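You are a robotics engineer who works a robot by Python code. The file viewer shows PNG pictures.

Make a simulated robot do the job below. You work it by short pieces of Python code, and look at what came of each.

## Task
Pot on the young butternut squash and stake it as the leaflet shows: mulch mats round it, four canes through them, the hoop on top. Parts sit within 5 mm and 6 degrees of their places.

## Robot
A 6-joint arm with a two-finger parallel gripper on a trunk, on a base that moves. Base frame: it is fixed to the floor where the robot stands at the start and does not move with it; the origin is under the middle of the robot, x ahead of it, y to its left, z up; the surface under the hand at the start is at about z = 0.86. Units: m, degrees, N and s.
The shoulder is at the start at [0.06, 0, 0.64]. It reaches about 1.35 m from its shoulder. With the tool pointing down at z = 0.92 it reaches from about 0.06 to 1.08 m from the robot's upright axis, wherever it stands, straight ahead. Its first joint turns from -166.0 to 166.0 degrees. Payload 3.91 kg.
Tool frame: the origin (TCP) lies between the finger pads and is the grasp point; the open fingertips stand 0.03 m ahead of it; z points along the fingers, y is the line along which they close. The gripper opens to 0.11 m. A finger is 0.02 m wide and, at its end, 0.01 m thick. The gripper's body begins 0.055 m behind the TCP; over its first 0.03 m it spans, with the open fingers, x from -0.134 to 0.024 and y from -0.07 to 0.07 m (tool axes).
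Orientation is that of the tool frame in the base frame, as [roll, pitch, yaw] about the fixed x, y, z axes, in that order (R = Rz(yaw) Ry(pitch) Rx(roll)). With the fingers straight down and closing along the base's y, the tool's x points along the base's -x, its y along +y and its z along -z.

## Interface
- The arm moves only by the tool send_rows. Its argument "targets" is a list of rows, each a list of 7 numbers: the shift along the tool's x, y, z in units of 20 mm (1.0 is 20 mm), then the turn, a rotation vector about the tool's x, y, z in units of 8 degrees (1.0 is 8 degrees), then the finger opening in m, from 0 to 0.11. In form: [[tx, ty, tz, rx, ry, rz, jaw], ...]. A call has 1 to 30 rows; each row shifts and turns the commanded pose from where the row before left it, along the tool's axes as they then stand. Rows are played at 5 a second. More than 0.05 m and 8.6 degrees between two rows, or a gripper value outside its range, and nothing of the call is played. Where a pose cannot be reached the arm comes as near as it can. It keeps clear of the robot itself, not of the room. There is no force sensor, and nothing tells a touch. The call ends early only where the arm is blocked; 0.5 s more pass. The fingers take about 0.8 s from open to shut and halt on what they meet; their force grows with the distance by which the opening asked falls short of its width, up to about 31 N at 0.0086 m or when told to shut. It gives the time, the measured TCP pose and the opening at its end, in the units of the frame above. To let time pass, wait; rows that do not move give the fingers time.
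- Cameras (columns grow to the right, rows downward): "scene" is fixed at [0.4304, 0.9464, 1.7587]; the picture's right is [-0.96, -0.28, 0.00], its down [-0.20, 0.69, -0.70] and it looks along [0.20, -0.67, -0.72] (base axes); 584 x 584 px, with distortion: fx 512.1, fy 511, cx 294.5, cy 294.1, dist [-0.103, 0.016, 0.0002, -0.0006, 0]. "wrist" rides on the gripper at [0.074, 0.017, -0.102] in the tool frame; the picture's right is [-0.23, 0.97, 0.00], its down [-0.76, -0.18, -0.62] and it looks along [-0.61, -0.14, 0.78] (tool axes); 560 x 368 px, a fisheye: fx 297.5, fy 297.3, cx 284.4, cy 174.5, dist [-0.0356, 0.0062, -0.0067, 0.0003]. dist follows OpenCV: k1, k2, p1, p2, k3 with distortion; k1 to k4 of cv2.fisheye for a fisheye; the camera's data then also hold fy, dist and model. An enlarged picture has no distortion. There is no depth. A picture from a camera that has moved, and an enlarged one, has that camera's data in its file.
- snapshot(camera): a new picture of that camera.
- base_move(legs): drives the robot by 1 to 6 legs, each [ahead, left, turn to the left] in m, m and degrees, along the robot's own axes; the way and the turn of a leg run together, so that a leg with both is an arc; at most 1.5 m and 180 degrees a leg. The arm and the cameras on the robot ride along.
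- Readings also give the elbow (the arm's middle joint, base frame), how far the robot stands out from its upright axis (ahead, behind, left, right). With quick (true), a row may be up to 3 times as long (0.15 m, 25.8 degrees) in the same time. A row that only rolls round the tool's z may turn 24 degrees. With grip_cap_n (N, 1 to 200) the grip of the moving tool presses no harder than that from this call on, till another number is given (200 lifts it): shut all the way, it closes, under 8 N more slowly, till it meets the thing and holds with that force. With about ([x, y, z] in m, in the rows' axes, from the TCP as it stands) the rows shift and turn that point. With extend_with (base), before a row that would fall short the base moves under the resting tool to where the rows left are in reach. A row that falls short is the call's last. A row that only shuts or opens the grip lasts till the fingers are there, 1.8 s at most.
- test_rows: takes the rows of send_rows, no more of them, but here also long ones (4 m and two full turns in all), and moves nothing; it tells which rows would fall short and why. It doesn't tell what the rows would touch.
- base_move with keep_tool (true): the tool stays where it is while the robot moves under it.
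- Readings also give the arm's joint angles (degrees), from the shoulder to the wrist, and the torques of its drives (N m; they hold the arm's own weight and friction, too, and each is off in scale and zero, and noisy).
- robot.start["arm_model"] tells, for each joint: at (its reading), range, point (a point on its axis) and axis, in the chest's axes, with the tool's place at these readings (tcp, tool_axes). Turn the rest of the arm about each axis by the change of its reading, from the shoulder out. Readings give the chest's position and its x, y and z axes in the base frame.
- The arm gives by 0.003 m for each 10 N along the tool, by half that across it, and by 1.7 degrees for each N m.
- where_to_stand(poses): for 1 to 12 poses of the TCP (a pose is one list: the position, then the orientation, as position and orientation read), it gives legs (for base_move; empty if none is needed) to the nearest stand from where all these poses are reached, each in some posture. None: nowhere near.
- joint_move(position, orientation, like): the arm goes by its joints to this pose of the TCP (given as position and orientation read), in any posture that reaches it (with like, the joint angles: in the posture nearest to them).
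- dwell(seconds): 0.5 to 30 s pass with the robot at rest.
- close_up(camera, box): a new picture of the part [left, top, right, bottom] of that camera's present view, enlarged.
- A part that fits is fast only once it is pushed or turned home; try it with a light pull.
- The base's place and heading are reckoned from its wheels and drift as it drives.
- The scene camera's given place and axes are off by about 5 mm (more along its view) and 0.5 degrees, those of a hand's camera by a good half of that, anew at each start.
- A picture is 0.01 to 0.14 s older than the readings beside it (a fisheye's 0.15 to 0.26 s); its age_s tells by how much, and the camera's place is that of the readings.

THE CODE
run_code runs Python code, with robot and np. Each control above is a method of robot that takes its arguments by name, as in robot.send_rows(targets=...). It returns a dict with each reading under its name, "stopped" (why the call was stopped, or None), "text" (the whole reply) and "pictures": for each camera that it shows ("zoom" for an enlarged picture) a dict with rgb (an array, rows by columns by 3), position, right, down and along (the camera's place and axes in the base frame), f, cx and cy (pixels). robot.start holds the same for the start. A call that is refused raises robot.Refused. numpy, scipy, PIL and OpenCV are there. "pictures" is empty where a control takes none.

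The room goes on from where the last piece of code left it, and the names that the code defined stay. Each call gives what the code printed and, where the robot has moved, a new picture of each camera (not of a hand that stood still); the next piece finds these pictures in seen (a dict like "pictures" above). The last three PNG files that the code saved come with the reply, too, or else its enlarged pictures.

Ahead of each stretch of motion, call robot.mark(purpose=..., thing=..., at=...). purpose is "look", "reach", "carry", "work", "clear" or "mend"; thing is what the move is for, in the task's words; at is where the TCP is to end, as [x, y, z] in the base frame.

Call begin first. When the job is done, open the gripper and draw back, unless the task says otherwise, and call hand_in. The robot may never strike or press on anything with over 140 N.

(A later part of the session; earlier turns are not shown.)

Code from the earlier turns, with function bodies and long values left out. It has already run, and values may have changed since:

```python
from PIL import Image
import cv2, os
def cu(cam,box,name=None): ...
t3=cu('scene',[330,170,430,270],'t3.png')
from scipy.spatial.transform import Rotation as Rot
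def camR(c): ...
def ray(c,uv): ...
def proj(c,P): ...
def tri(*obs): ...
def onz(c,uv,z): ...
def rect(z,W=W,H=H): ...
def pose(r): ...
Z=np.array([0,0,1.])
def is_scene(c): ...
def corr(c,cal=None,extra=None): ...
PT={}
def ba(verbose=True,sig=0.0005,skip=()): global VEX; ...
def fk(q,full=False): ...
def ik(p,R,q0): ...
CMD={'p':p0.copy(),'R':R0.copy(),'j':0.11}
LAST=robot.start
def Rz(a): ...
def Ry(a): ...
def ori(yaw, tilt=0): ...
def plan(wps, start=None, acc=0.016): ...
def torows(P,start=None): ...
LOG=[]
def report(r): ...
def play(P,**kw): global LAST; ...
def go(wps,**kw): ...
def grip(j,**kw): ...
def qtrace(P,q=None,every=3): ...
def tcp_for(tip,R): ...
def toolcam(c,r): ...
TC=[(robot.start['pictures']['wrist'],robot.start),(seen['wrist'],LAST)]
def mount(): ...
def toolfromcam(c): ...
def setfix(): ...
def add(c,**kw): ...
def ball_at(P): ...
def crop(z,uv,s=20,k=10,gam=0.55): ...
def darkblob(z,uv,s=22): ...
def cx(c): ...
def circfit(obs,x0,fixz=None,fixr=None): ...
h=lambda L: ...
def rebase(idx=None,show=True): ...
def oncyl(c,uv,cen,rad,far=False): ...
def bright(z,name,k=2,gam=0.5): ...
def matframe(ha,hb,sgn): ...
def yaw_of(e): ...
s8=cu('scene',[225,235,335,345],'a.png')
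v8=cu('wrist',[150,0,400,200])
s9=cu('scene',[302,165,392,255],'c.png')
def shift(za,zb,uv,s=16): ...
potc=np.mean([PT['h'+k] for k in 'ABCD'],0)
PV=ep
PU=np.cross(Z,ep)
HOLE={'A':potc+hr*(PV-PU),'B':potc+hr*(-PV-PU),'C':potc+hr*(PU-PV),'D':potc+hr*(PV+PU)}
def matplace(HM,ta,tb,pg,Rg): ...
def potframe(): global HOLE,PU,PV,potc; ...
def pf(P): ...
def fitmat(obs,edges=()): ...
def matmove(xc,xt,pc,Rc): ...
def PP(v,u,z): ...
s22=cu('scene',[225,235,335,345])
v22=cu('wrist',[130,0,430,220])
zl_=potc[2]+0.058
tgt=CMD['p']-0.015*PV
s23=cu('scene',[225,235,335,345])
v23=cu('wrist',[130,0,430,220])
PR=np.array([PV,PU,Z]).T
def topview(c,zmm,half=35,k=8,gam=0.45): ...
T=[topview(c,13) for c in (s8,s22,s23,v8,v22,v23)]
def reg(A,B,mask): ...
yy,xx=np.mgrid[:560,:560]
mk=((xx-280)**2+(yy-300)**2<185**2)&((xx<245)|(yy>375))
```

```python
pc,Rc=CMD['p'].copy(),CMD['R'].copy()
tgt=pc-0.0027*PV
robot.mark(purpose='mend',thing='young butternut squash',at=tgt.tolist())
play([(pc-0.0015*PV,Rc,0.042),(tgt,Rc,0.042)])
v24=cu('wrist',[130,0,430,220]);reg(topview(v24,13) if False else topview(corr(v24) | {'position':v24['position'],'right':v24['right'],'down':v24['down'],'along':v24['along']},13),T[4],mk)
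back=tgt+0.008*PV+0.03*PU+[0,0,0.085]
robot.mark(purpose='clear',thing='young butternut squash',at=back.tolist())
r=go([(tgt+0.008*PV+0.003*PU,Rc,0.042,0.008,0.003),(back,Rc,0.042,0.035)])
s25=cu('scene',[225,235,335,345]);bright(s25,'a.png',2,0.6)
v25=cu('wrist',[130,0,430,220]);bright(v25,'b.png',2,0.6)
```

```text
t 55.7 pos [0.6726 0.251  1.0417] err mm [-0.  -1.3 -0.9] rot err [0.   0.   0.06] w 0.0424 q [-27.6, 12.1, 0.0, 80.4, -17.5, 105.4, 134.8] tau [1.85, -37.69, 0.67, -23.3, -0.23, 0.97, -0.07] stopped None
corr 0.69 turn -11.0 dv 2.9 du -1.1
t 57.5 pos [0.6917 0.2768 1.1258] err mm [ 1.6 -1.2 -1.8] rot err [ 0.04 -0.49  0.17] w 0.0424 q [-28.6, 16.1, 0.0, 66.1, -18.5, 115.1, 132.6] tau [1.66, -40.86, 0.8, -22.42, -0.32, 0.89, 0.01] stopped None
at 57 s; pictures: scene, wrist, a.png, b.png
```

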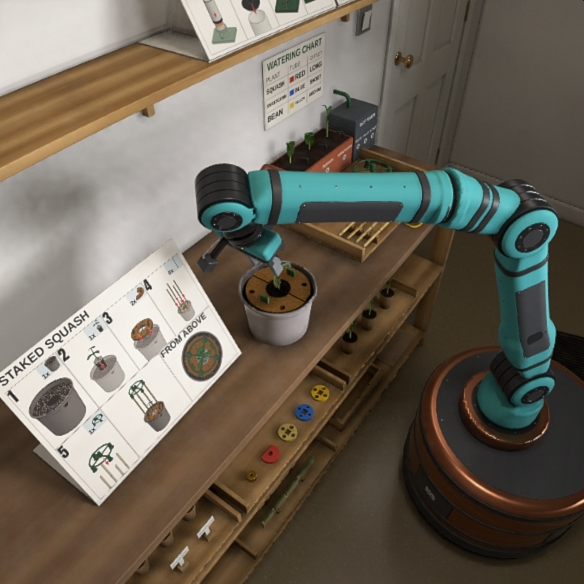

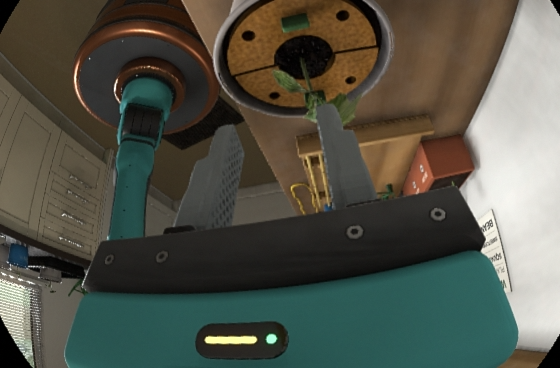

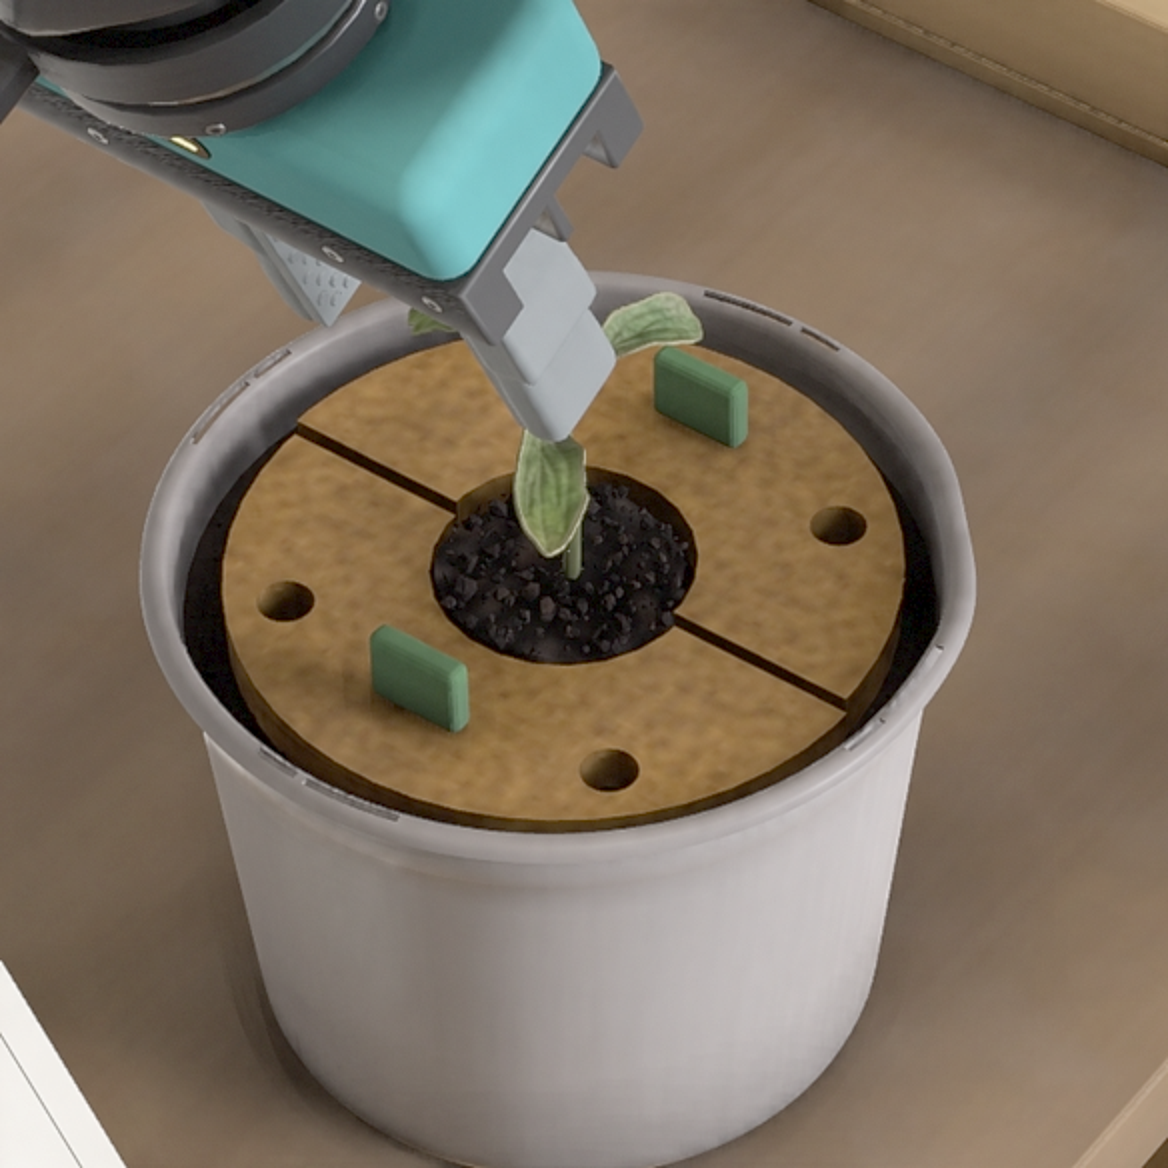

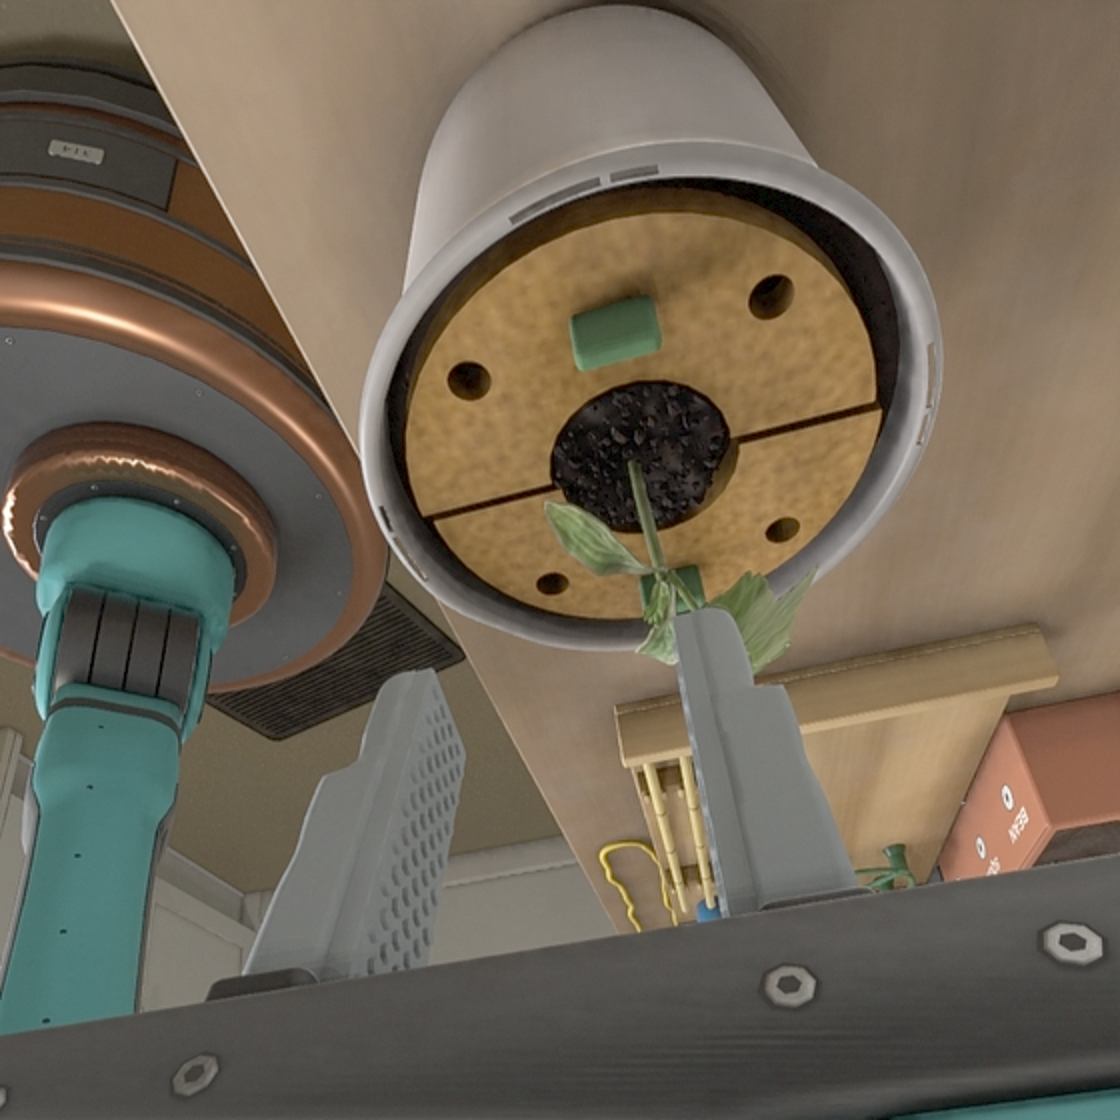

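```python
TC.append((v25,LAST))
add(v25,q_C=(234.5,190.5),q_D=(385.8,148.3),q_B=(276.3,291.7),q_A=(391.3,264.7),bean=(503.5,398.5),sq=(490.5,423.5))
ba(verbose=['c']);potframe();PR=np.array([PV,PU,Z]).T
T25=topview(s25,13);mk2=((xx-280)**2+(yy-300)**2<185**2)&((xx<225)|(yy>350))
reg(topview(s8,13),T25,((xx-280)**2+(yy-280)**2<175**2)&((xx<240)|(yy>340)))
cl=tri((cx(s25),(275,278.5)),(cx(v25),(273,252)))[0];nd=onz(cx(v25),(331,287),zl_);print(pf(cl),pf(nd),np.degrees(np.arctan2(*(pf(cl)-pf(nd))[1::-1])))
print('stem',pf(tri((cx(s25),(286.5,288)),(cx(v25),(316.5,230.5)))[0]))
for i in '1234':
    d=PT['c'+i+'b']-PT['c'+i+'t'];print(i,np.linalg.norm(d),yaw_of(d),d[2],PT['c'+i+'t']@PV,PT['c'+i+'b']@PV,PT['c'+i+'t']@PU,PT['c'+i+'b']@PU)
# cane thickness and rack places
for p,q in [((372,207),(384,219))]: pass
print('rack',[onz(cx(s9),uv,0.888)@PU for uv in [(325,395),(483,463)]],[onz(cx(t3),uv,0.888)@PU for uv in [(335,138),(470,190)]])
cz=cu('scene',[345,215,385,255],'a.png')
```

```text
scene [ 0.4643  0.1644 -0.1794] [-4.0419  0.4154  0.0059] wrist [-0.0314  0.0909 -0.0376] [ 3.5714 -0.175  -5.7717] sd [0.0587 0.0506 0.0583] [0.3021 0.3893 0.4932]
c4t [ 0.517  -0.4271  0.89  ] sd [0.5 0.5 0.8] res [0.2 0.2 0.3 0.2]
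c3t [ 0.4924 -0.4183  0.8899] sd [0.5 0.5 0.8] res [0.3 0.3 0.5 0.2]
c2t [ 0.4685 -0.4101  0.889 ] sd [0.5 0.5 0.9] res [0.4 0.2 0.3 0.2]
c1t [ 0.4438 -0.4009  0.8895] sd [0.5 0.5 0.9] res [0.1 0.3 0.3]
c4b [ 0.625  -0.1265  0.8909] sd [0.5 0.6 0.7] res [0.1 0.1]
c3b [ 0.6003 -0.1177  0.8903] sd [0.5 0.6 0.7] res [0.2 0.2]
c2b [ 0.5759 -0.1092  0.8903] sd [0.5 0.6 0.7] res [0.1 0.1]
c1b [ 0.5513 -0.1001  0.8901] sd [0.5 0.7 0.7] res [0.3 0.3]
c1n2 [ 0.4976 -0.2505  0.8918] sd [0.5 0.5 0.6] res [0.3 0.4 0.5 1.6]
c2n2 [ 0.522  -0.2593  0.8911] sd [0.5 0.5 0.6] res [0.7 0.2 0.5 0.5]
c3n2 [ 0.5459 -0.2679  0.8916] sd [0.5 0.5 0.7] res [0.2 0.1 0.3]
c4n2 [ 0.5706 -0.2767  0.8924] sd [0.6 0.6 0.7] res [0.6 0.6]
c2n3 [ 0.5473 -0.1884  0.8917] sd [0.5 0.5 0.6] res [0.6 0.2 0.6]
c3n3 [ 0.5718 -0.1977  0.8908] sd [0.5 0.5 0.6] res [1.  0.4 0.4 0.4]
c4n3 [ 0.596  -0.2068  0.8911] sd [0.5 0.5 0.6] res [1.3 0.7 0.3 0.7]
c1n1 [ 0.4718 -0.321   0.8923] sd [0.5 0.5 0.8] res [0.4 0.1 0.3]
fix [2.  0.2 0.7 0.7 0.7]
pot [0.6918 0.1983 0.9678] -19.220216601408694
corr 0.89 turn 5.5 dv -2.4 du 3.9
[-27.8  37.9  58.9] [-2.7  2.4 58. ] 125.2619248325185
stem [-4.9  1.8 10.8]
1 0.31944732880583687 70.32609274764765 0.0006108146913190726 0.5510260123121363 0.5535554915914245 -0.23249992681104714 0.0869368032642104
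2 0.3195100114718705 70.3665531205094 0.0012560609319728355 0.577415019602679 0.5797193611643099 -0.23303856220666233 0.08646067058061264
3 0.31937536428411184 70.25266107944687 0.00039588254715106075 0.6026795588129641 0.6056177748550795 -0.2328613268022221 0.0865002762046325
4 0.31936939860543767 70.22804416923061 0.0009165497386728338 0.6287730318327615 0.6318483923292452 -0.23306879239938572 0.08628448355060692
rack [np.float64(0.02423478087006796), np.float64(0.02492520486099679)] [np.float64(-0.17688186048505622), np.float64(-0.1762629598941456)]
at 57 s; pictures: a.png
```

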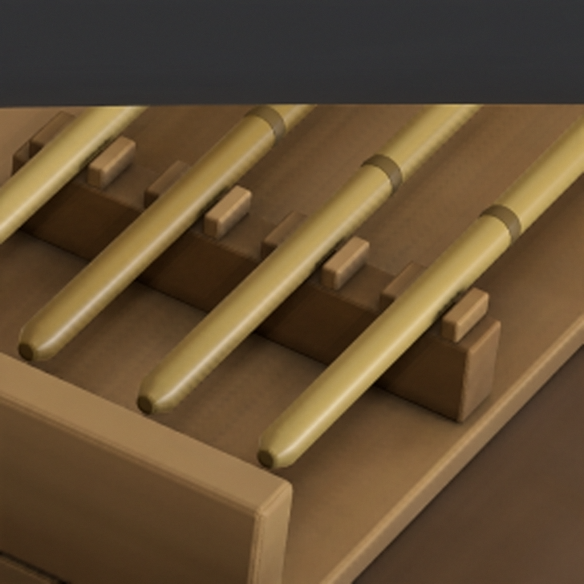

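```python
cd=np.mean([PT['c'+i+'b']-PT['c'+i+'t'] for i in '1234'],0);cd[2]=0;cd/=np.linalg.norm(cd);CY=yaw_of(cd);print(CY)
def frames(beta,haz):
    Rpick=ori(CY-180,beta)              # tool x toward +u, fingers lean toward -u (the cane's foot)
    h=np.array([np.cos(np.radians(haz)),np.sin(np.radians(haz)),0])
    D=np.array([Z,h,np.cross(Z,h)]).T@np.array([cd,-Z,np.cross(cd,-Z)])
    return Rpick,D@Rpick
for beta in (15,30):
  for haz in (70,50,25,0,-19):
    Rk,Ri=frames(beta,haz)
    pk=PT['c2t']+cd*0.225-Rk[:,2]*0.02
    q=ik(pk,Rk,[10,5,0,100,-25,80,110])
    out=[]
    for hk in 'DB':
        pi_=HOLE[hk]+[0,0,0.245]-Ri[:,2]*0.02
        st=dict(p=pk,R=Rk,j=0);P=plan([(pk+[0,0,0.15],Rk,0,0.04,0.07),(pi_,Ri,0)],start=st)
        qq=q.copy();Q=[]
        for p,R,j in P: qq=ik(p,R,qq);Q.append(qq)
        Q=np.array(Q);out.append((np.round(Q[-1]),'min|j6|',np.round(abs(Q[:,5]).min()),'maxstep',np.round(abs(np.diff(Q,axis=0)).max()),len(P)))
    print(beta,haz,np.round(q),*out,sep='\n   ')
```

```text
70.29334756211365
15
   70
   [ 16.  -5.   0. 114. -16.  73.  99.]
   (array([-2.,  2.,  0., 89., 74., 69., 95.]), 'min|j6|', np.float64(69.0), 'maxstep', np.float64(8.0), 17)
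   (array([ 4., -8.,  0., 99., 75., 74., 93.]), 'min|j6|', np.float64(74.0), 'maxstep', np.float64(8.0), 17)
15
   50
   [ 16.  -5.   0. 114. -16.  73.  99.]
   (array([ -6.,  -4.,   0.,  96.,  70.,  46., 104.]), 'min|j6|', np.float64(46.0), 'maxstep', np.float64(7.0), 18)
   (array([ -1., -15.,   0., 105.,  71.,  51., 103.]), 'min|j6|', np.float64(51.0), 'maxstep', np.float64(7.0), 18)
15
   25
   [ 16.  -5.   0. 114. -16.  73.  99.]
   (array([-15.,  -9.,   0.,  99.,  34.,  17., 144.]), 'min|j6|', np.float64(17.0), 'maxstep', np.float64(9.0), 18)
   (array([-12., -20.,   0., 108.,  38.,  21., 140.]), 'min|j6|', np.float64(21.0), 'maxstep', np.float64(9.0), 18)
15
   0
   [ 16.  -5.   0. 114. -16.  73.  99.]
   (array([-26.,  -7.,   0.,  98., -60.,  29., 243.]), 'min|j6|', np.float64(28.0), 'maxstep', np.float64(21.0), 20)
   (array([-25., -19.,   0., 108., -57.,  30., 240.]), 'min|j6|', np.float64(29.0), 'maxstep', np.float64(22.0), 20)
15
   -19
   [ 16.  -5.   0. 114. -16.  73.  99.]
   (array([-32.,  -3.,   0.,  94., -72.,  52., 259.]), 'min|j6|', np.float64(43.0), 'maxstep', np.float64(16.0), 21)
   (array([-33., -14.,   0., 104., -71.,  54., 259.]), 'min|j6|', np.float64(44.0), 'maxstep', np.float64(17.0), 21)
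30
   70
   [ 10.  -4.   0. 115. -30.  77. 109.]
   (array([ -4.,   3.,   0.,  82.,  56.,  72., 107.]), 'min|j6|', np.float64(72.0), 'maxstep', np.float64(8.0), 17)
   (array([  1.,  -7.,   0.,  92.,  58.,  76., 104.]), 'min|j6|', np.float64(76.0), 'maxstep', np.float64(8.0), 17)
30
   50
   [ 10.  -4.   0. 115. -30.  77. 109.]
   (array([ -8.,  -2.,   0.,  88.,  47.,  53., 123.]), 'min|j6|', np.float64(53.0), 'maxstep', np.float64(7.0), 18)
   (array([ -3., -13.,   0.,  97.,  49.,  57., 120.]), 'min|j6|', np.float64(57.0), 'maxstep', np.float64(7.0), 18)
30
   25
   [ 10.  -4.   0. 115. -30.  77. 109.]
   (array([-16.,  -6.,   0.,  91.,  14.,  36., 164.]), 'min|j6|', np.float64(36.0), 'maxstep', np.float64(8.0), 18)
   (array([-13., -17.,   0., 101.,  18.,  38., 160.]), 'min|j6|', np.float64(38.0), 'maxstep', np.float64(8.0), 18)
30
   0
   [ 10.  -4.   0. 115. -30.  77. 109.]
   (array([-25.,  -5.,   0.,  90., -33.,  42., 218.]), 'min|j6|', np.float64(42.0), 'maxstep', np.float64(12.0), 20)
   (array([-24., -16.,   0., 100., -32.,  43., 217.]), 'min|j6|', np.float64(43.0), 'maxstep', np.float64(13.0), 20)
30
   -19
   [ 10.  -4.   0. 115. -30.  77. 109.]
   (array([-30.,  -1.,   0.,  86., -50.,  58., 242.]), 'min|j6|', np.float64(58.0), 'maxstep', np.float64(12.0), 21)
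   (array([-31., -12.,   0.,  97., -50.,  59., 242.]), 'min|j6|', np.float64(58.0), 'maxstep', np.float64(12.0), 21)
at 57 s; pictures: none, as the robot has not moved
```

```python
def intool(c,uv,axis,val):
    p,R=toolfromcam(c);o,d=ray(corr(c),uv);o=R.T@(o-p);d=R.T@d;return np.round((o+d*(val-o[axis])/d[axis])*1000,1)
for n,uv in [('tip in',(672,617)),('tip out',(728,610)),('side',(752,680)),('step out',(783,686)),('upper',(825,830)),('base',(858,888))]:
    print(n,intool(v25,(uv[0]/2,uv[1]/2),0,0.01),intool(v25,(uv[0]/2,uv[1]/2),0,0.008))
for i,(cm,r) in enumerate(LOG):
    p,R=pose(r);print(i,np.round(cm['p'],3),np.round((p-cm['p'])*1000,1),np.round(np.degrees(Rot.from_matrix(R@cm['R'].T).as_rotvec()),2))
print(np.mean([toolcam(*t)[0] for t in TC],0),np.std([toolcam(*t)[0] for t in TC],0),np.mean([toolcam(*t)[1] for t in TC],0),np.std([toolcam(*t)[1] for t in TC],0))
```

```text
tip in [10.  22.1 29.9] [ 8.  22.1 34. ]
tip out [10.  31.6 28.1] [ 8.  31.9 32.1]
side [10.  31.9  4.2] [ 8.  32.2  7.5]
step out [10.  35.8  0.9] [ 8.  36.2  4.1]
upper [ 10.   34.6 -31.3] [  8.   35.  -29.1]
base [ 10.   35.8 -41.3] [  8.   36.3 -39.3]
0 [ 0.422 -0.435  1.056] [-0.2 -0.8  0.3] [-0.13 -0.05 -0.18]
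1 [ 0.451 -0.458  0.952] [ 0.3 -0.1 -0.8] [-0.08  0.16 -0.12]
2 [ 0.451 -0.458  0.952] [ 0.4 -0.2 -0.7] [-0.    0.1  -0.18]
3 [ 0.451 -0.458  1.012] [-0.1  0.1  0.2] [-0.07  0.02 -0.18]
4 [0.683 0.204 1.075] [-0.3  1.   1. ] [-0.27  0.03  0.22]
5 [0.687 0.203 1.   ] [ 0.7 -0.7  0.6] [-0.27  0.03  0.22]
6 [0.687 0.203 0.998] [ 0.8 -0.8  2.2] [-0.23 -0.06  0.25]
7 [0.687 0.203 0.998] [ 0.3 -2.   1.5] [-0.23 -0.05 -0.35]
8 [0.67  0.239 1.106] [ 1.6  0.3 -0.9] [-0.23 -0.06 -0.25]
9 [ 0.631 -0.35   0.912] [-1.  -0.1  1.7] [-0.02  0.22  0.09]
10 [ 0.631 -0.35   0.911] [-0.3 -0.5  0.1] [0.21 0.15 0.17]
11 [0.661 0.156 1.031] [-0.2 -0.   1.3] [-0.11 -0.07 -0.01]
12 [0.661 0.158 1.01 ] [ 0.2 -0.2  2.1] [-0.03 -0.09  0.14]
13 [0.605 0.164 1.075] [ 0.3 -1.5  3. ] [0.03 0.09 0.04]
14 [ 0.707 -0.225  0.913] [ 0.4 -1.7  1.2] [ 0.17 -0.1  -0.1 ]
15 [ 0.707 -0.224  0.912] [-0.  -1.6  1.2] [ 0.13  0.22 -0.05]
16 [0.712 0.264 1.03 ] [ 0.7 -2.2  0.5] [-0.09  0.03 -0.07]
17 [0.711 0.258 1.011] [ 0.5 -0.2  9.4] [-0.43 -0.03 -0.07]
18 [0.711 0.258 1.024] [ 2.4 -0.6  0.3] [-0.12 -0.05 -0.02]
19 [0.712 0.261 1.011] [ 0.9 -1.4  0.2] [-0.1   0.13 -0.18]
20 [0.712 0.261 1.007] [ 1.2 -1.   1. ] [-0.39  0.54  0.06]
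21 [0.712 0.263 1.008] [ 1.  -2.   0.5] [-0.34  0.37  0.19]
22 [0.689 0.247 1.043] [ 1.4 -0.  -0.2] [0.   0.   0.06]
23 [0.675 0.251 1.043] [ 0.6 -0.9 -1.2] [-0.03 -0.09  0.11]
24 [0.673 0.252 1.043] [-0.  -1.3 -0.9] [0.   0.   0.06]
25 [0.69  0.278 1.128] [ 1.6 -1.2 -1.8] [ 0.04 -0.49  0.17]
[ 0.0729  0.0173 -0.1024] [0.0008 0.0009 0.0007] [0.2124 0.063  0.09  ] [0.078  0.0849 0.061 ]
at 57 s; pictures: none, as the robot has not moved
```

```python
BETA=30;Rk,Ri=frames(BETA,yaw_of(PU));SG=0.225
def canegrasp(i):
    foot=PT['c%dt'%i].copy();top=PT['c%db'%i]
    gp=foot+(top-foot)/np.linalg.norm(top-foot)*SG;gp[2]=0.8903
    return gp,gp-Rk[:,2]*0.0185
bias=np.array([0.0003,-0.0009,0.0009])
gp4,G4=canegrasp(4);G4=G4-bias
P=plan([(CMD['p']-0.13*PU+[0,0,-0.005],CMD['R'],0.03,0.042,0.06),(G4+[0,0,0.085]+0.035*PU,Rk,0.017,0.042,0.045),(G4+[0,0,0.022],Rk,0.017,0.025,0.004),(G4,Rk,0.017,0.012)])
qtrace(P,every=4)
robot.mark(purpose='reach',thing='cane',at=G4.tolist())
r=play(P)
v26=cu('wrist',[130,0,430,220]);bright(v26,'a.png',2,0.8)
s26=cu('scene',[320,175,420,275],'b.png')
```

```text
0 [0.687 0.269 1.127] [-28.  16.   0.  67. -18. 115. 132.]
4 [0.647 0.137 1.113] [-20.   6.   0.  81. -21. 108. 125.]
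8 [ 0.627 -0.012  1.055] [ -7.   1.   0.  94. -25.  98. 116.]
12 [ 0.609 -0.154  0.996] [  6.  -0.   0. 101. -29.  87. 107.]
16 [ 0.596 -0.206  0.926] [ 11.   0.   0. 108. -30.  78. 107.]
18 [ 0.596 -0.206  0.905] [ 11.   1.   0. 110. -31.  77. 108.]
t 62.4 pos [ 0.5969 -0.206   0.9062] err mm [ 1.  -0.3  0.8] rot err [-0.03 -0.08 -0.04] w 0.0172 q [10.9, 0.3, 0.0, 110.0, -30.5, 76.5, 108.0] tau [1.61, -25.89, 0.94, -22.47, -0.54, 0.61, 0.02] stopped None
at 62 s; pictures: scene, wrist, a.png, b.png
```

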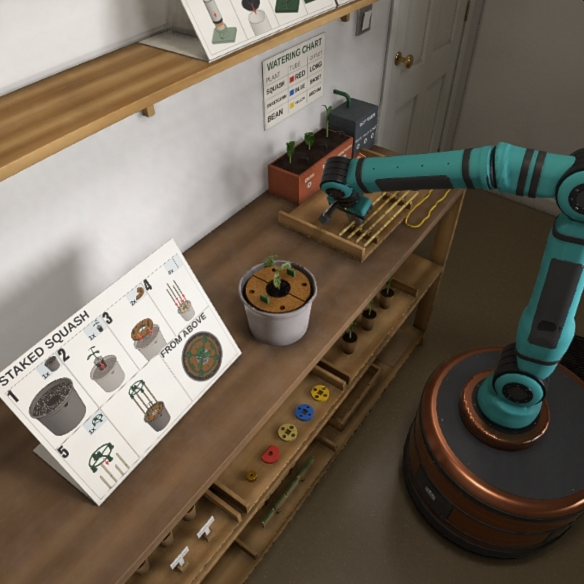

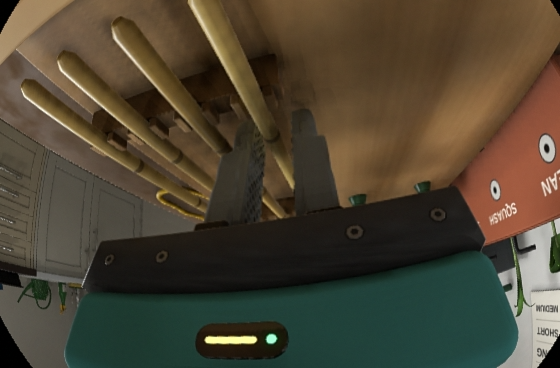

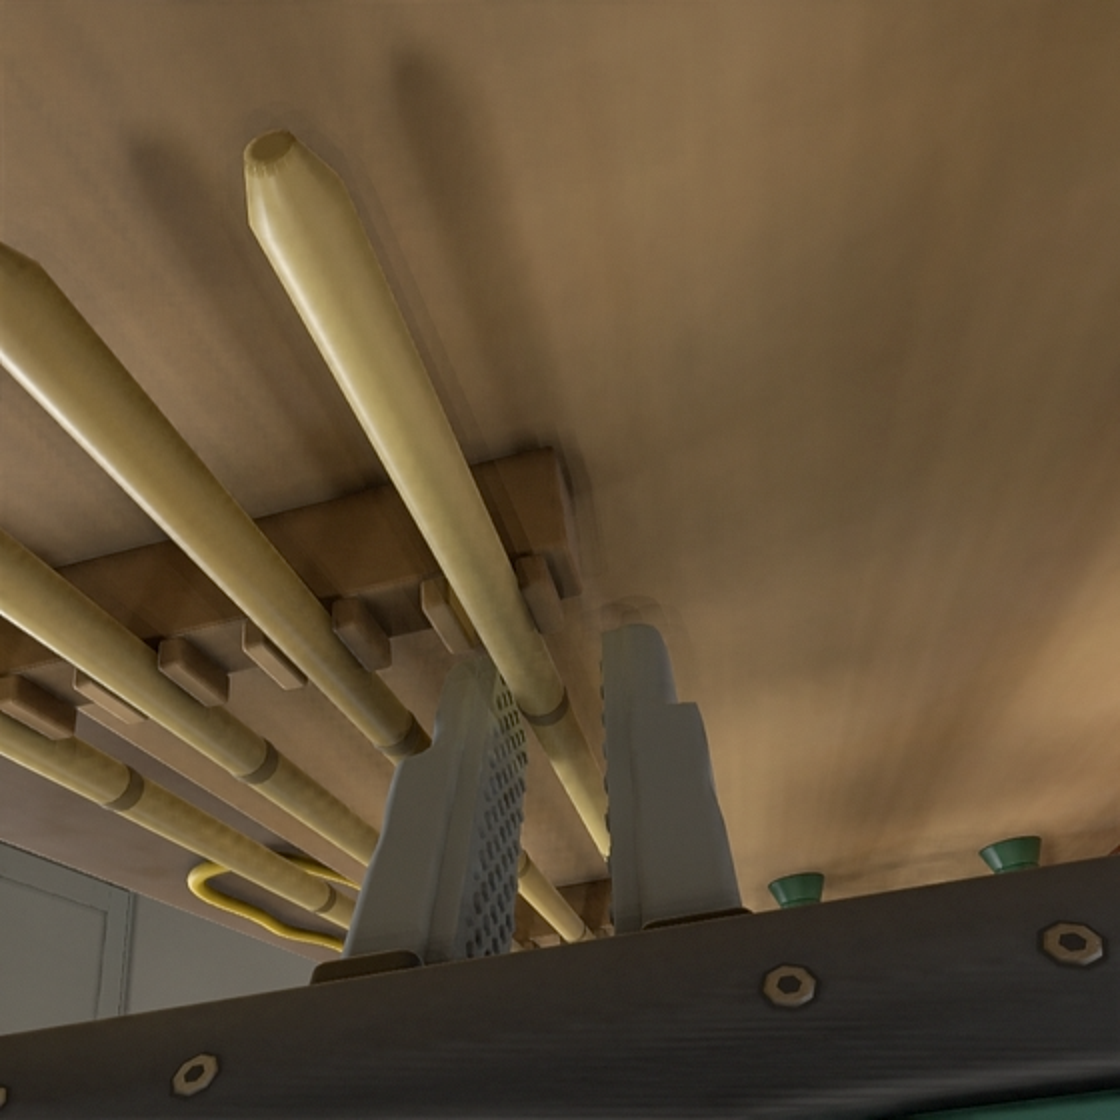

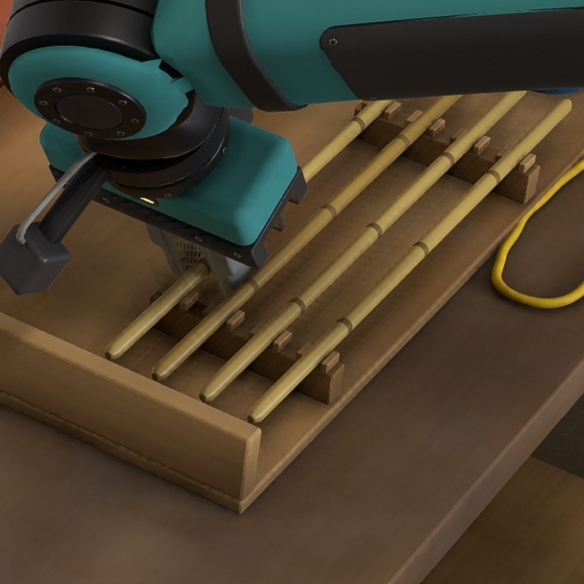

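```python
TC.append((v26,LAST))
v26b=cu('wrist',[0,0,180,150])
print({k:np.round(proj(corr(v26b),PT[k])[0]) for k in ('c1b','c2b','c3b')},proj(corr(v26),PT['c4b']),intool(v26,(134.7,74.5),1,0))
r=grip(0.0,grip_cap_n=200)
v27=cu('wrist',[130,0,430,220]);bright(v27,'a.png',2,0.8)
s27=cu('scene',[320,175,420,275],'b.png')
Image.fromarray(v26b['rgb']).save('c.png')
```

```text
{'c1b': array([203., 454.]), 'c2b': array([286., 430.]), 'c3b': array([375., 400.])} [[124.6772  74.0008]] [ 81.1   0.  -30.9]
t 62.9 pos [ 0.5963 -0.2075  0.9063] err mm [ 0.4 -1.8  0.9] rot err [-0.   -0.   -0.09] w 0.0065 q [10.9, 0.4, 0.0, 110.0, -30.5, 76.6, 108.0] tau [2.25, -24.85, 0.98, -23.06, -0.53, 0.46, 0.02] stopped None
at 63 s; pictures: scene, wrist, a.png, b.png, c.png
```

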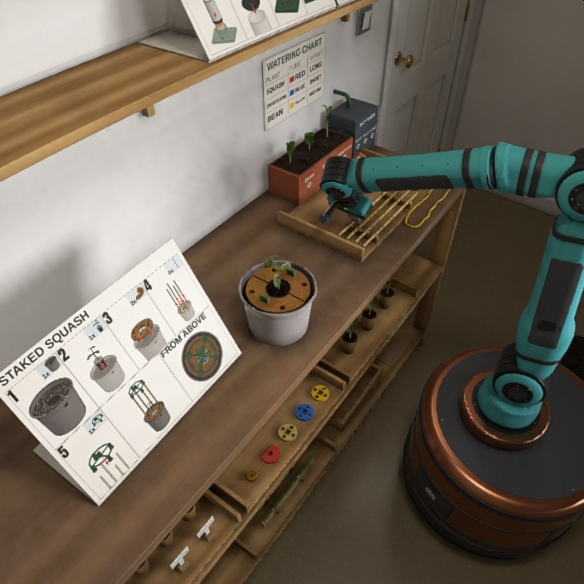

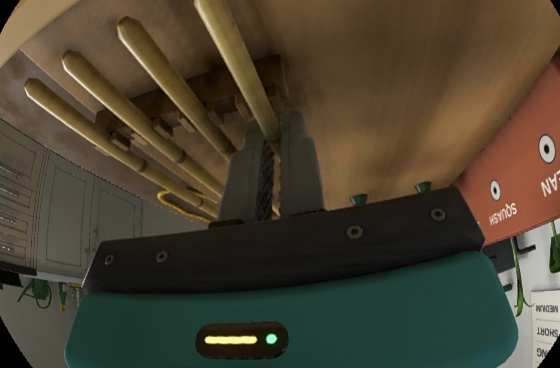

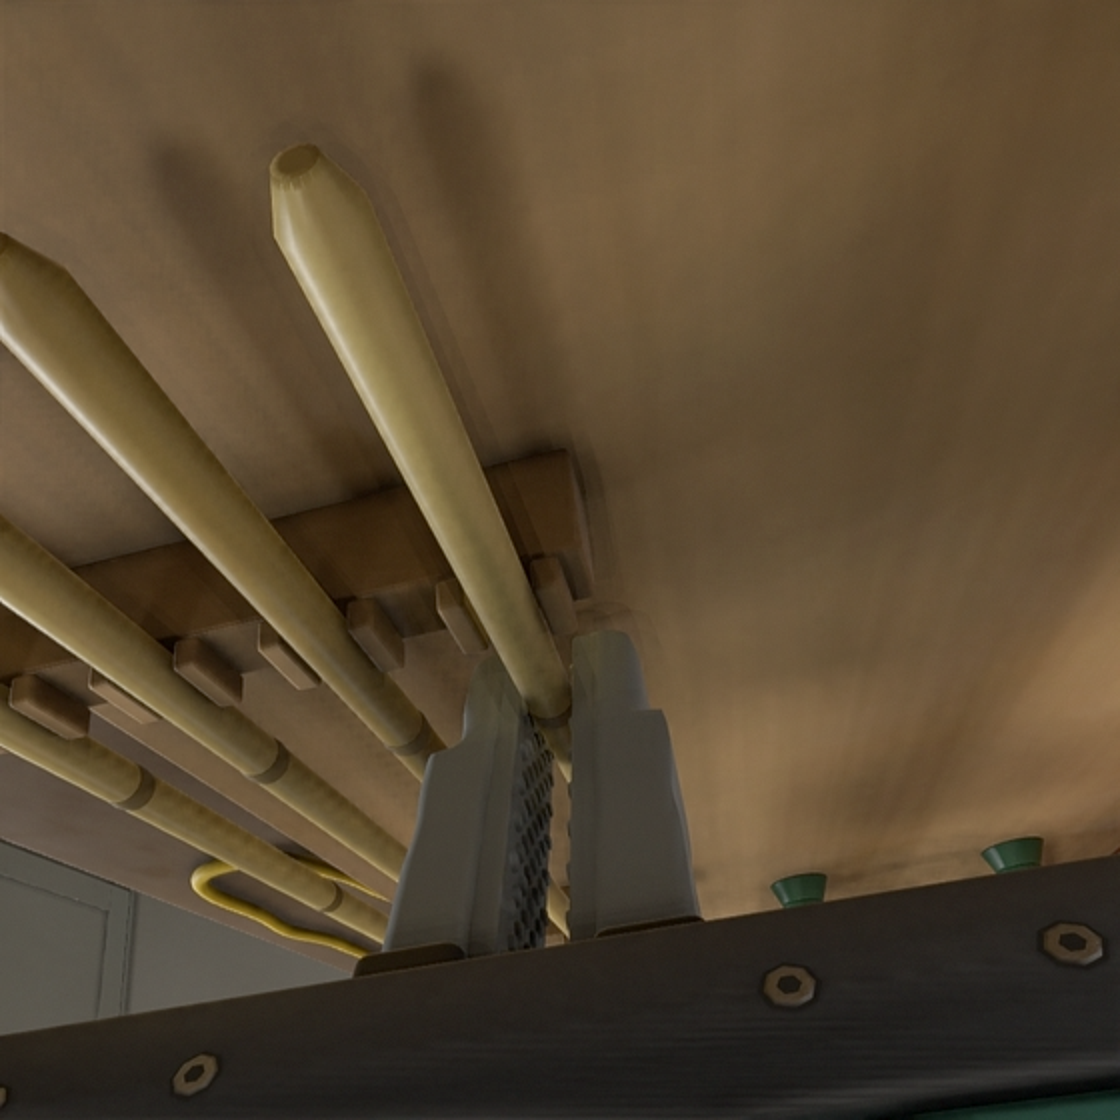

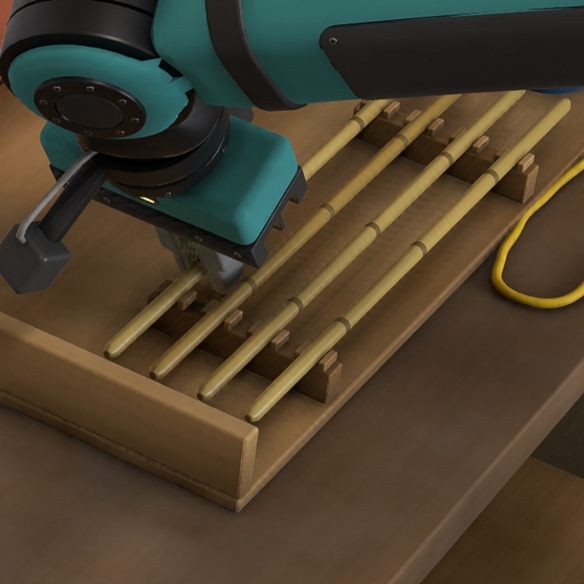

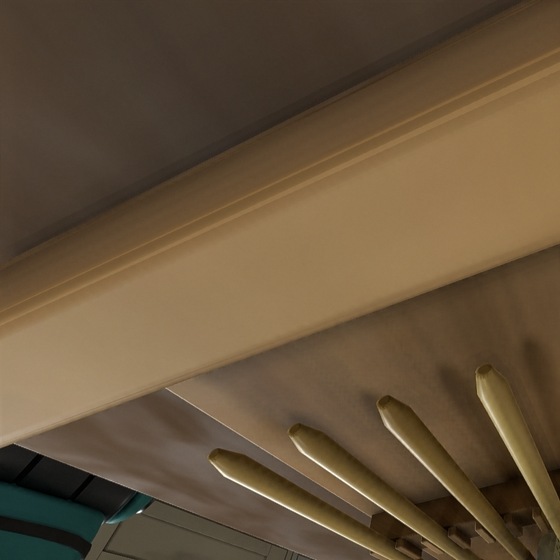

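```python
def inhand(c,uv,r):
    pa,Ra=toolfromcam(c);pb,Rb=pose(r)
    top=onz(corr(c),uv,0.8903);tt=Ra.T@(top-pa)
    Rm=Rot.from_matrix([Ra,Rb,CMD['R']]).mean().as_matrix();d=Rm.T@(-cd);print('top in tool',tt*1000,'dir',d,np.degrees(np.arctan2(-d[0],d[2])))
    d[1]=0;d/=np.linalg.norm(d);tt[1]=0
    return tt+0.3195*d,d
foot,cdir=inhand(v27,(147.7,80),LAST);print(foot)
def upright(cdir):
    # hand orientation near Ri that makes the cane vertical
    w=Ri@cdir;ax=np.cross(w,-Z);return Rot.from_rotvec(ax).as_matrix()@Ri
Ru=upright(cdir)
def at_tip(P): return np.array(P)-Ru@foot
def carry_plan(v,u,clear,hover=17):
    pc,Rc=CMD['p'],CMD['R']
    return plan([(pc+[0,0,0.022],Rc,0,0.016,0.003),(pc+[0,0,0.10]+0.015*PU,Rc,0,0.042,0.05),(at_tip(PP(v,min(u,0)-75,clear+15)),Ru,0,0.042,0.06),(at_tip(PP(v,u,clear)),Ru,0,0.035,0.025),(at_tip(PP(v,u,hover)),Ru,0,0.028)])
P=carry_plan(39.5,41.6,118)
for p,R,j in P: print(pf(p+R@foot),np.round(p,3))
qtrace(P,every=5);print(robot.test_rows(targets=torows(P[:30]))['text'],len(P))
```

```text
top in tool [ 80.2665   0.6471 -27.6148] dir [-0.8661  0.001   0.4998] 60.01088234930867
[-0.1965  0.      0.1321]
[  40.4 -649.2  -68.8] [ 0.596 -0.206  0.915]
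[  40.4 -649.1  -57.1] [ 0.596 -0.206  0.927]
[  40.4 -647.1  -45.3] [ 0.597 -0.204  0.939]
[  40.4 -642.   -19.1] [ 0.598 -0.199  0.965]
[  40.4 -633.4    5.4] [ 0.601 -0.191  0.994]
[  40.4 -617.4   17.5] [ 0.606 -0.178  1.02 ]
[  40.3 -592.7   17.5] [ 0.612 -0.159  1.043]
[  40.2 -556.2   15.6] [ 0.621 -0.133  1.072]
[  40.1 -515.    15.4] [ 0.629 -0.108  1.101]
[  40.1 -469.8   17.4] [ 0.638 -0.082  1.13 ]
[  40.  -421.1   22.1] [ 0.646 -0.057  1.159]
[  39.9 -369.2   30.1] [ 0.655 -0.031  1.188]
[  39.9 -314.6   41.7] [ 0.664 -0.006  1.218]
[  39.8 -257.9   57.3] [0.672 0.02  1.247]
[  39.7 -199.6   77.1] [0.681 0.046 1.276]
[  39.6 -143.2   99.8] [0.689 0.07  1.303]
[ 39.6 -89.2 118.3] [0.699 0.099 1.323]
[ 39.5 -41.5 126.4] [0.711 0.133 1.33 ]
[ 39.5  -4.1 123.9] [0.722 0.166 1.328]
[ 39.5  23.4 119.8] [0.732 0.192 1.324]
[ 39.5  40.  104.3] [0.737 0.208 1.308]
[39.5 41.6 79. ] [0.738 0.209 1.283]
[39.5 41.6 51.3] [0.738 0.209 1.255]
[39.5 41.6 26.8] [0.738 0.209 1.231]
[39.5 41.6 17. ] [0.738 0.209 1.221]
0 [ 0.596 -0.206  0.915] [ 11.   0.   0. 109. -30.  77. 107.]
5 [ 0.606 -0.178  1.02 ] [  9.  -1.   0.  99. -25.  87. 103.]
10 [ 0.646 -0.057  1.159] [ 10.   0.   0.  81.  12.  96. 101.]
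15 [0.689 0.07  1.303] [  8.   3.   0.  71.  50.  92. 110.]
20 [0.737 0.208 1.308] [ -4.   6.   0.  70.  54.  79. 115.]
24 [0.738 0.209 1.221] [ -4.   3.   0.  82.  56.  73. 106.]
every row is in reach 25
at 63 s; pictures: scene, wrist
```

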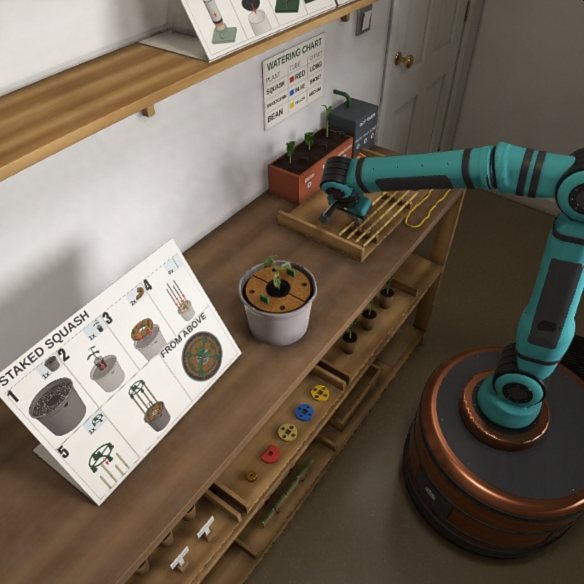

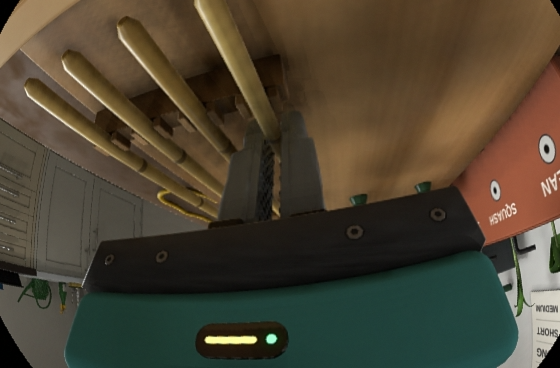

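```python
robot.mark(purpose='carry',thing='cane',at=P[-1][0].tolist())
r=play(P)
v28=cu('wrist',[130,0,430,220]);bright(v28,'a.png',2,0.8)
s28=cu('scene',[235,262,275,302]);bright(s28,'b.png',1,0.7)
s28b=cu('scene',[170,130,350,310],'c.png')
```

```text
t 68.5 pos [0.7378 0.2078 1.2199] err mm [ 0.3 -1.4 -1. ] rot err [-0.07  0.13 -0.11] w 0.0065 q [-3.8, 2.8, 0.0, 82.1, 56.4, 72.8, 106.6] tau [1.65, -28.65, 0.76, -23.66, 1.3, 0.03, -0.07] stopped None
at 68 s; pictures: scene, wrist, a.png, b.png, c.png
```

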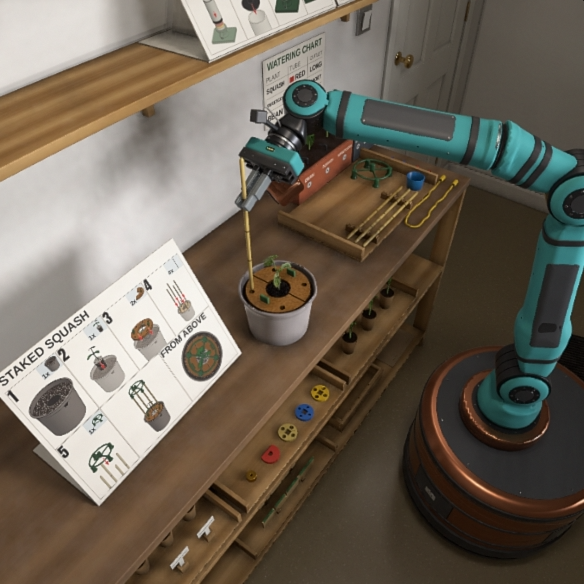

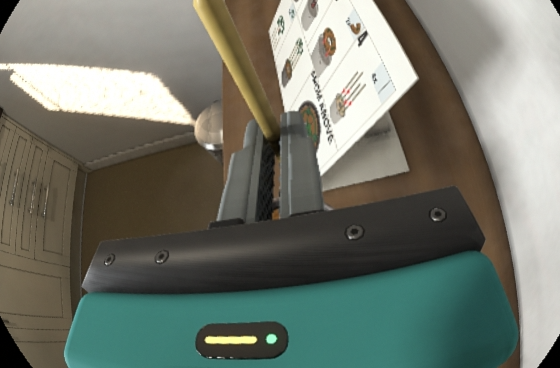

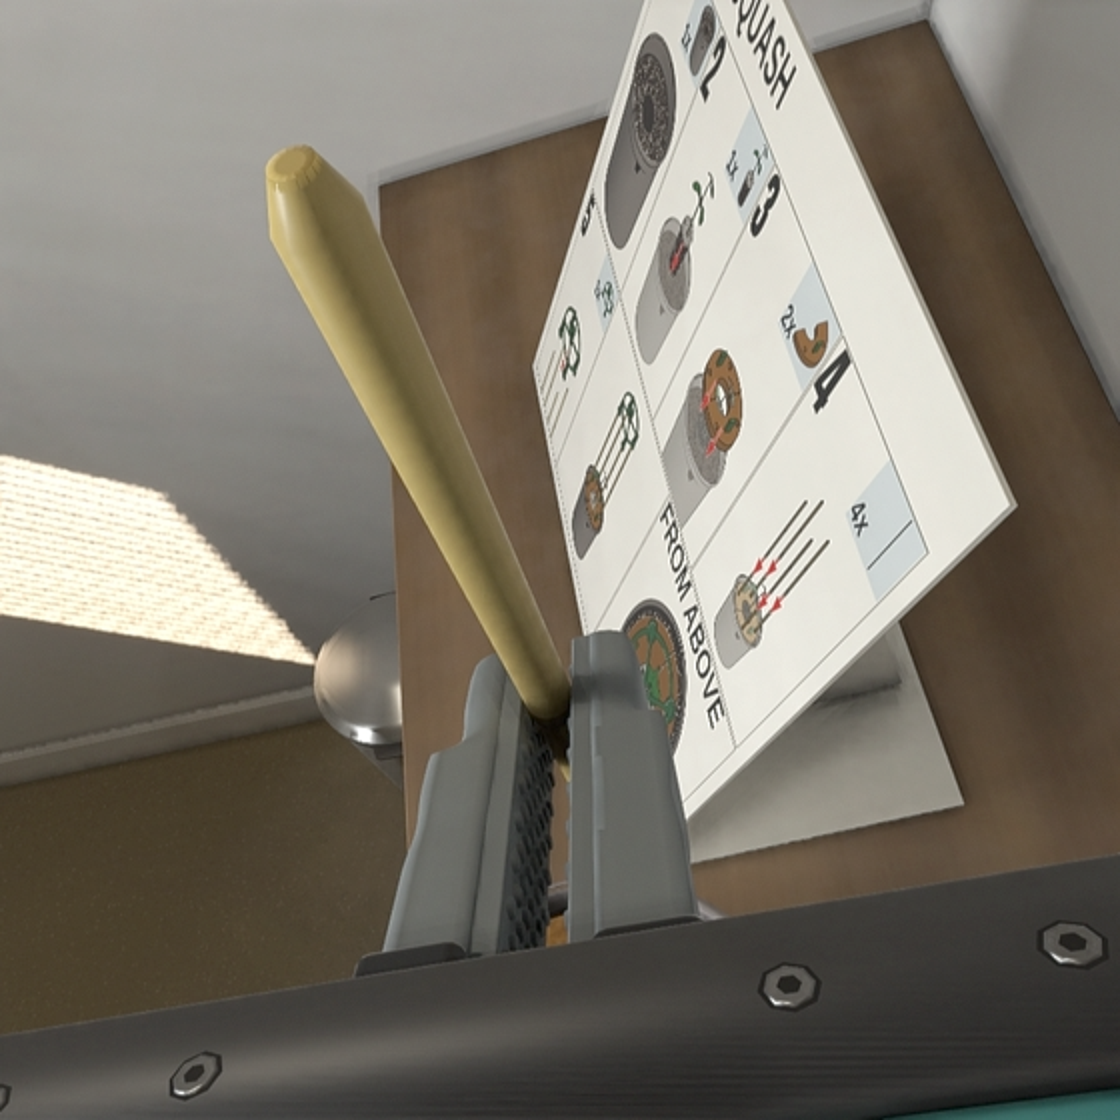

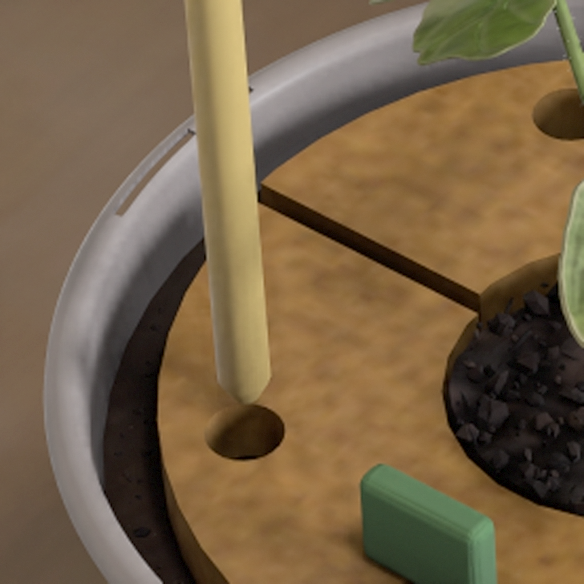

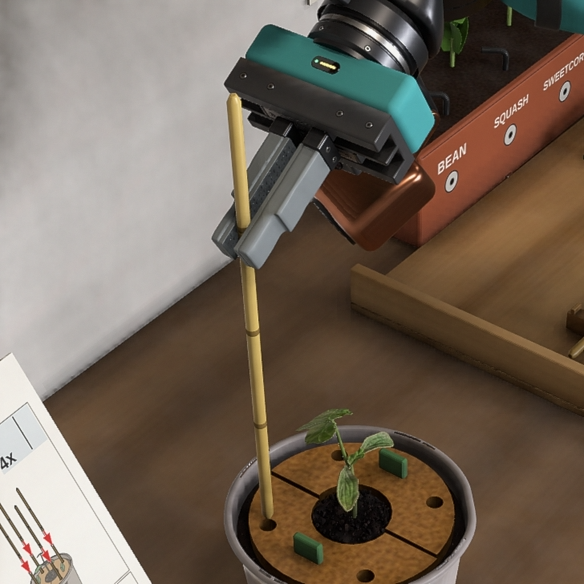

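```python
TC.append((v28,LAST))
def canefit(vw,uvtop,sct,uvsct,scf,uvf):
    top,e=tri((corr(vw),uvtop),(cx(sct),uvsct));print('top',pf(top),e)
    p,R=pose(LAST);print('kin foot',pf(p+R@foot),'kin top',pf(p+R@(foot-0.3195*cdir)))
    p,R=toolfromcam(vw);print('kin2 foot',pf(p+R@foot),'kin2 top',pf(p+R@(foot-0.3195*cdir)))
    F=onz(cx(scf),uvf,top[2]-0.3195);print('foot',pf(F));return top,F
st=cu('scene',[225,145,265,185],'a.png')
print(proj(cx(st),CMD['p']+CMD['R']@(foot-0.3195*cdir)))
print('hole',pf(onz(cx(s28),(245,431.5),potc[2]+0.0109)))
for zz_ in (15,16,17,18): print(pf(onz(cx(s28),(246,394),potc[2]+zz_/1000)))
```

```text
[[237.75   180.6499]]
hole [38.1 42.1 10.9]
[40.1 39.  15. ]
[39.5 39.7 16. ]
[38.8 40.5 17. ]
[38.1 41.2 18. ]
at 68 s; pictures: a.png
```

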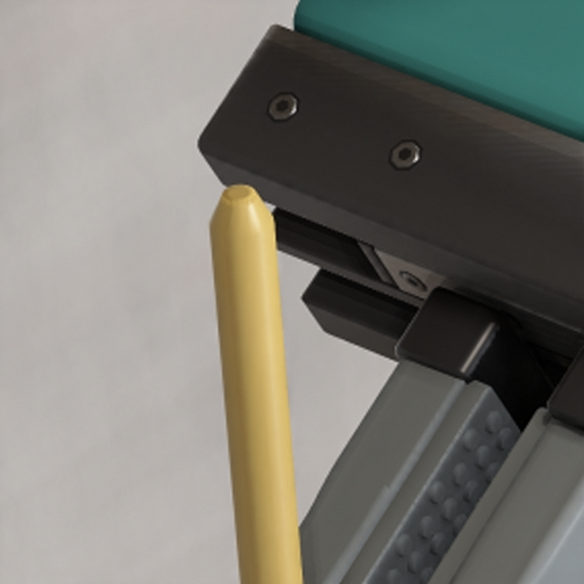

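```python
top,F=canefit(v28,(146,82),st,(237,192.5),s28,(246,394))
sn=cu('scene',[235,215,275,275],'a.png')
```

```text
top [ 40.8  41.4 334.7] [0.6441 0.6441]
kin foot [39.9 39.9 15.9] kin top [ 40.4  40.5 335.4]
kin2 foot [40.7 41.8 15.5] kin2 top [ 40.9  41.9 335. ]
foot [40.  39.1 15.2]
at 68 s; pictures: a.png
```

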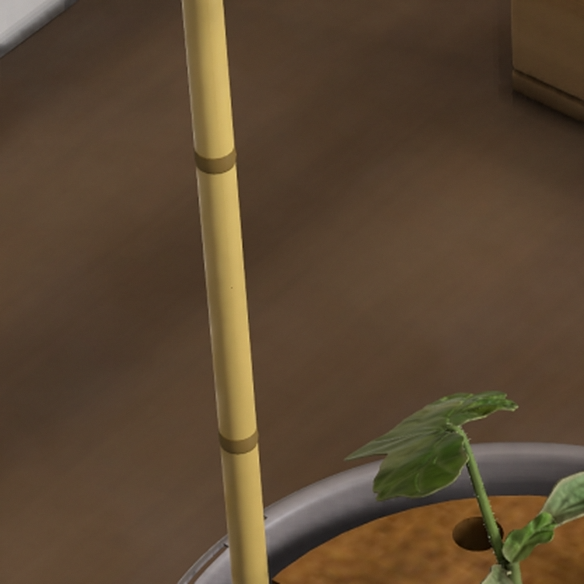

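```python
def fz(r=None,ref=None):
    r=r or LAST;q=r['joint angles'];p,R,pts=fk(q,True)
    J=np.array([(fk(np.array(q)+np.eye(7)[i]*0.1)[0]-p)/np.radians(0.1) for i in range(7)])
    d=np.array(r['joint torques'])-np.array(ref['joint torques']);w=np.array([1/0.4,1/0.8,0,1/0.6,1/0.15,1/0.2,1/0.1])
    return np.round(np.linalg.lstsq(J*w[:,None],-d*w,rcond=None)[0]@PR,1)
ref=LAST;pc,Rc=CMD['p'].copy(),CMD['R'].copy();F0=np.array([39.8,39.5,15.5])
def tipcmd(v,u,z): return pc+PR@(np.array([v,u,z])-F0)/1000
robot.mark(purpose='work',thing='cane',at=tipcmd(40.7,40.9,-15).tolist())
r=go([(tipcmd(39.7,41.4,12),Rc,0,0.004,0),(tipcmd(40.7,41.0,3),Rc,0,0.004,0),(tipcmd(40.7,40.9,-15),Rc,0,0.005)])
print('force on tool',fz(ref=ref))
s29=cu('scene',[225,235,335,345]);bright(s29,'a.png',2,0.6)
v29=cu('wrist',[130,0,430,220],'b.png')
```

```text
t 71.3 pos [0.7406 0.2099 1.1894] err mm [ 1.8 -0.4 -1. ] rot err [-0.05  0.18 -0.22] w 0.0065 q [-3.9, 2.6, 0.0, 85.3, 57.2, 71.0, 104.0] tau [2.16, -28.69, 1.09, -23.89, 1.21, -0.03, -0.05] stopped None
force on tool [-0.4  0.7 -0.1]
at 71 s; pictures: scene, wrist, a.png, b.png
```

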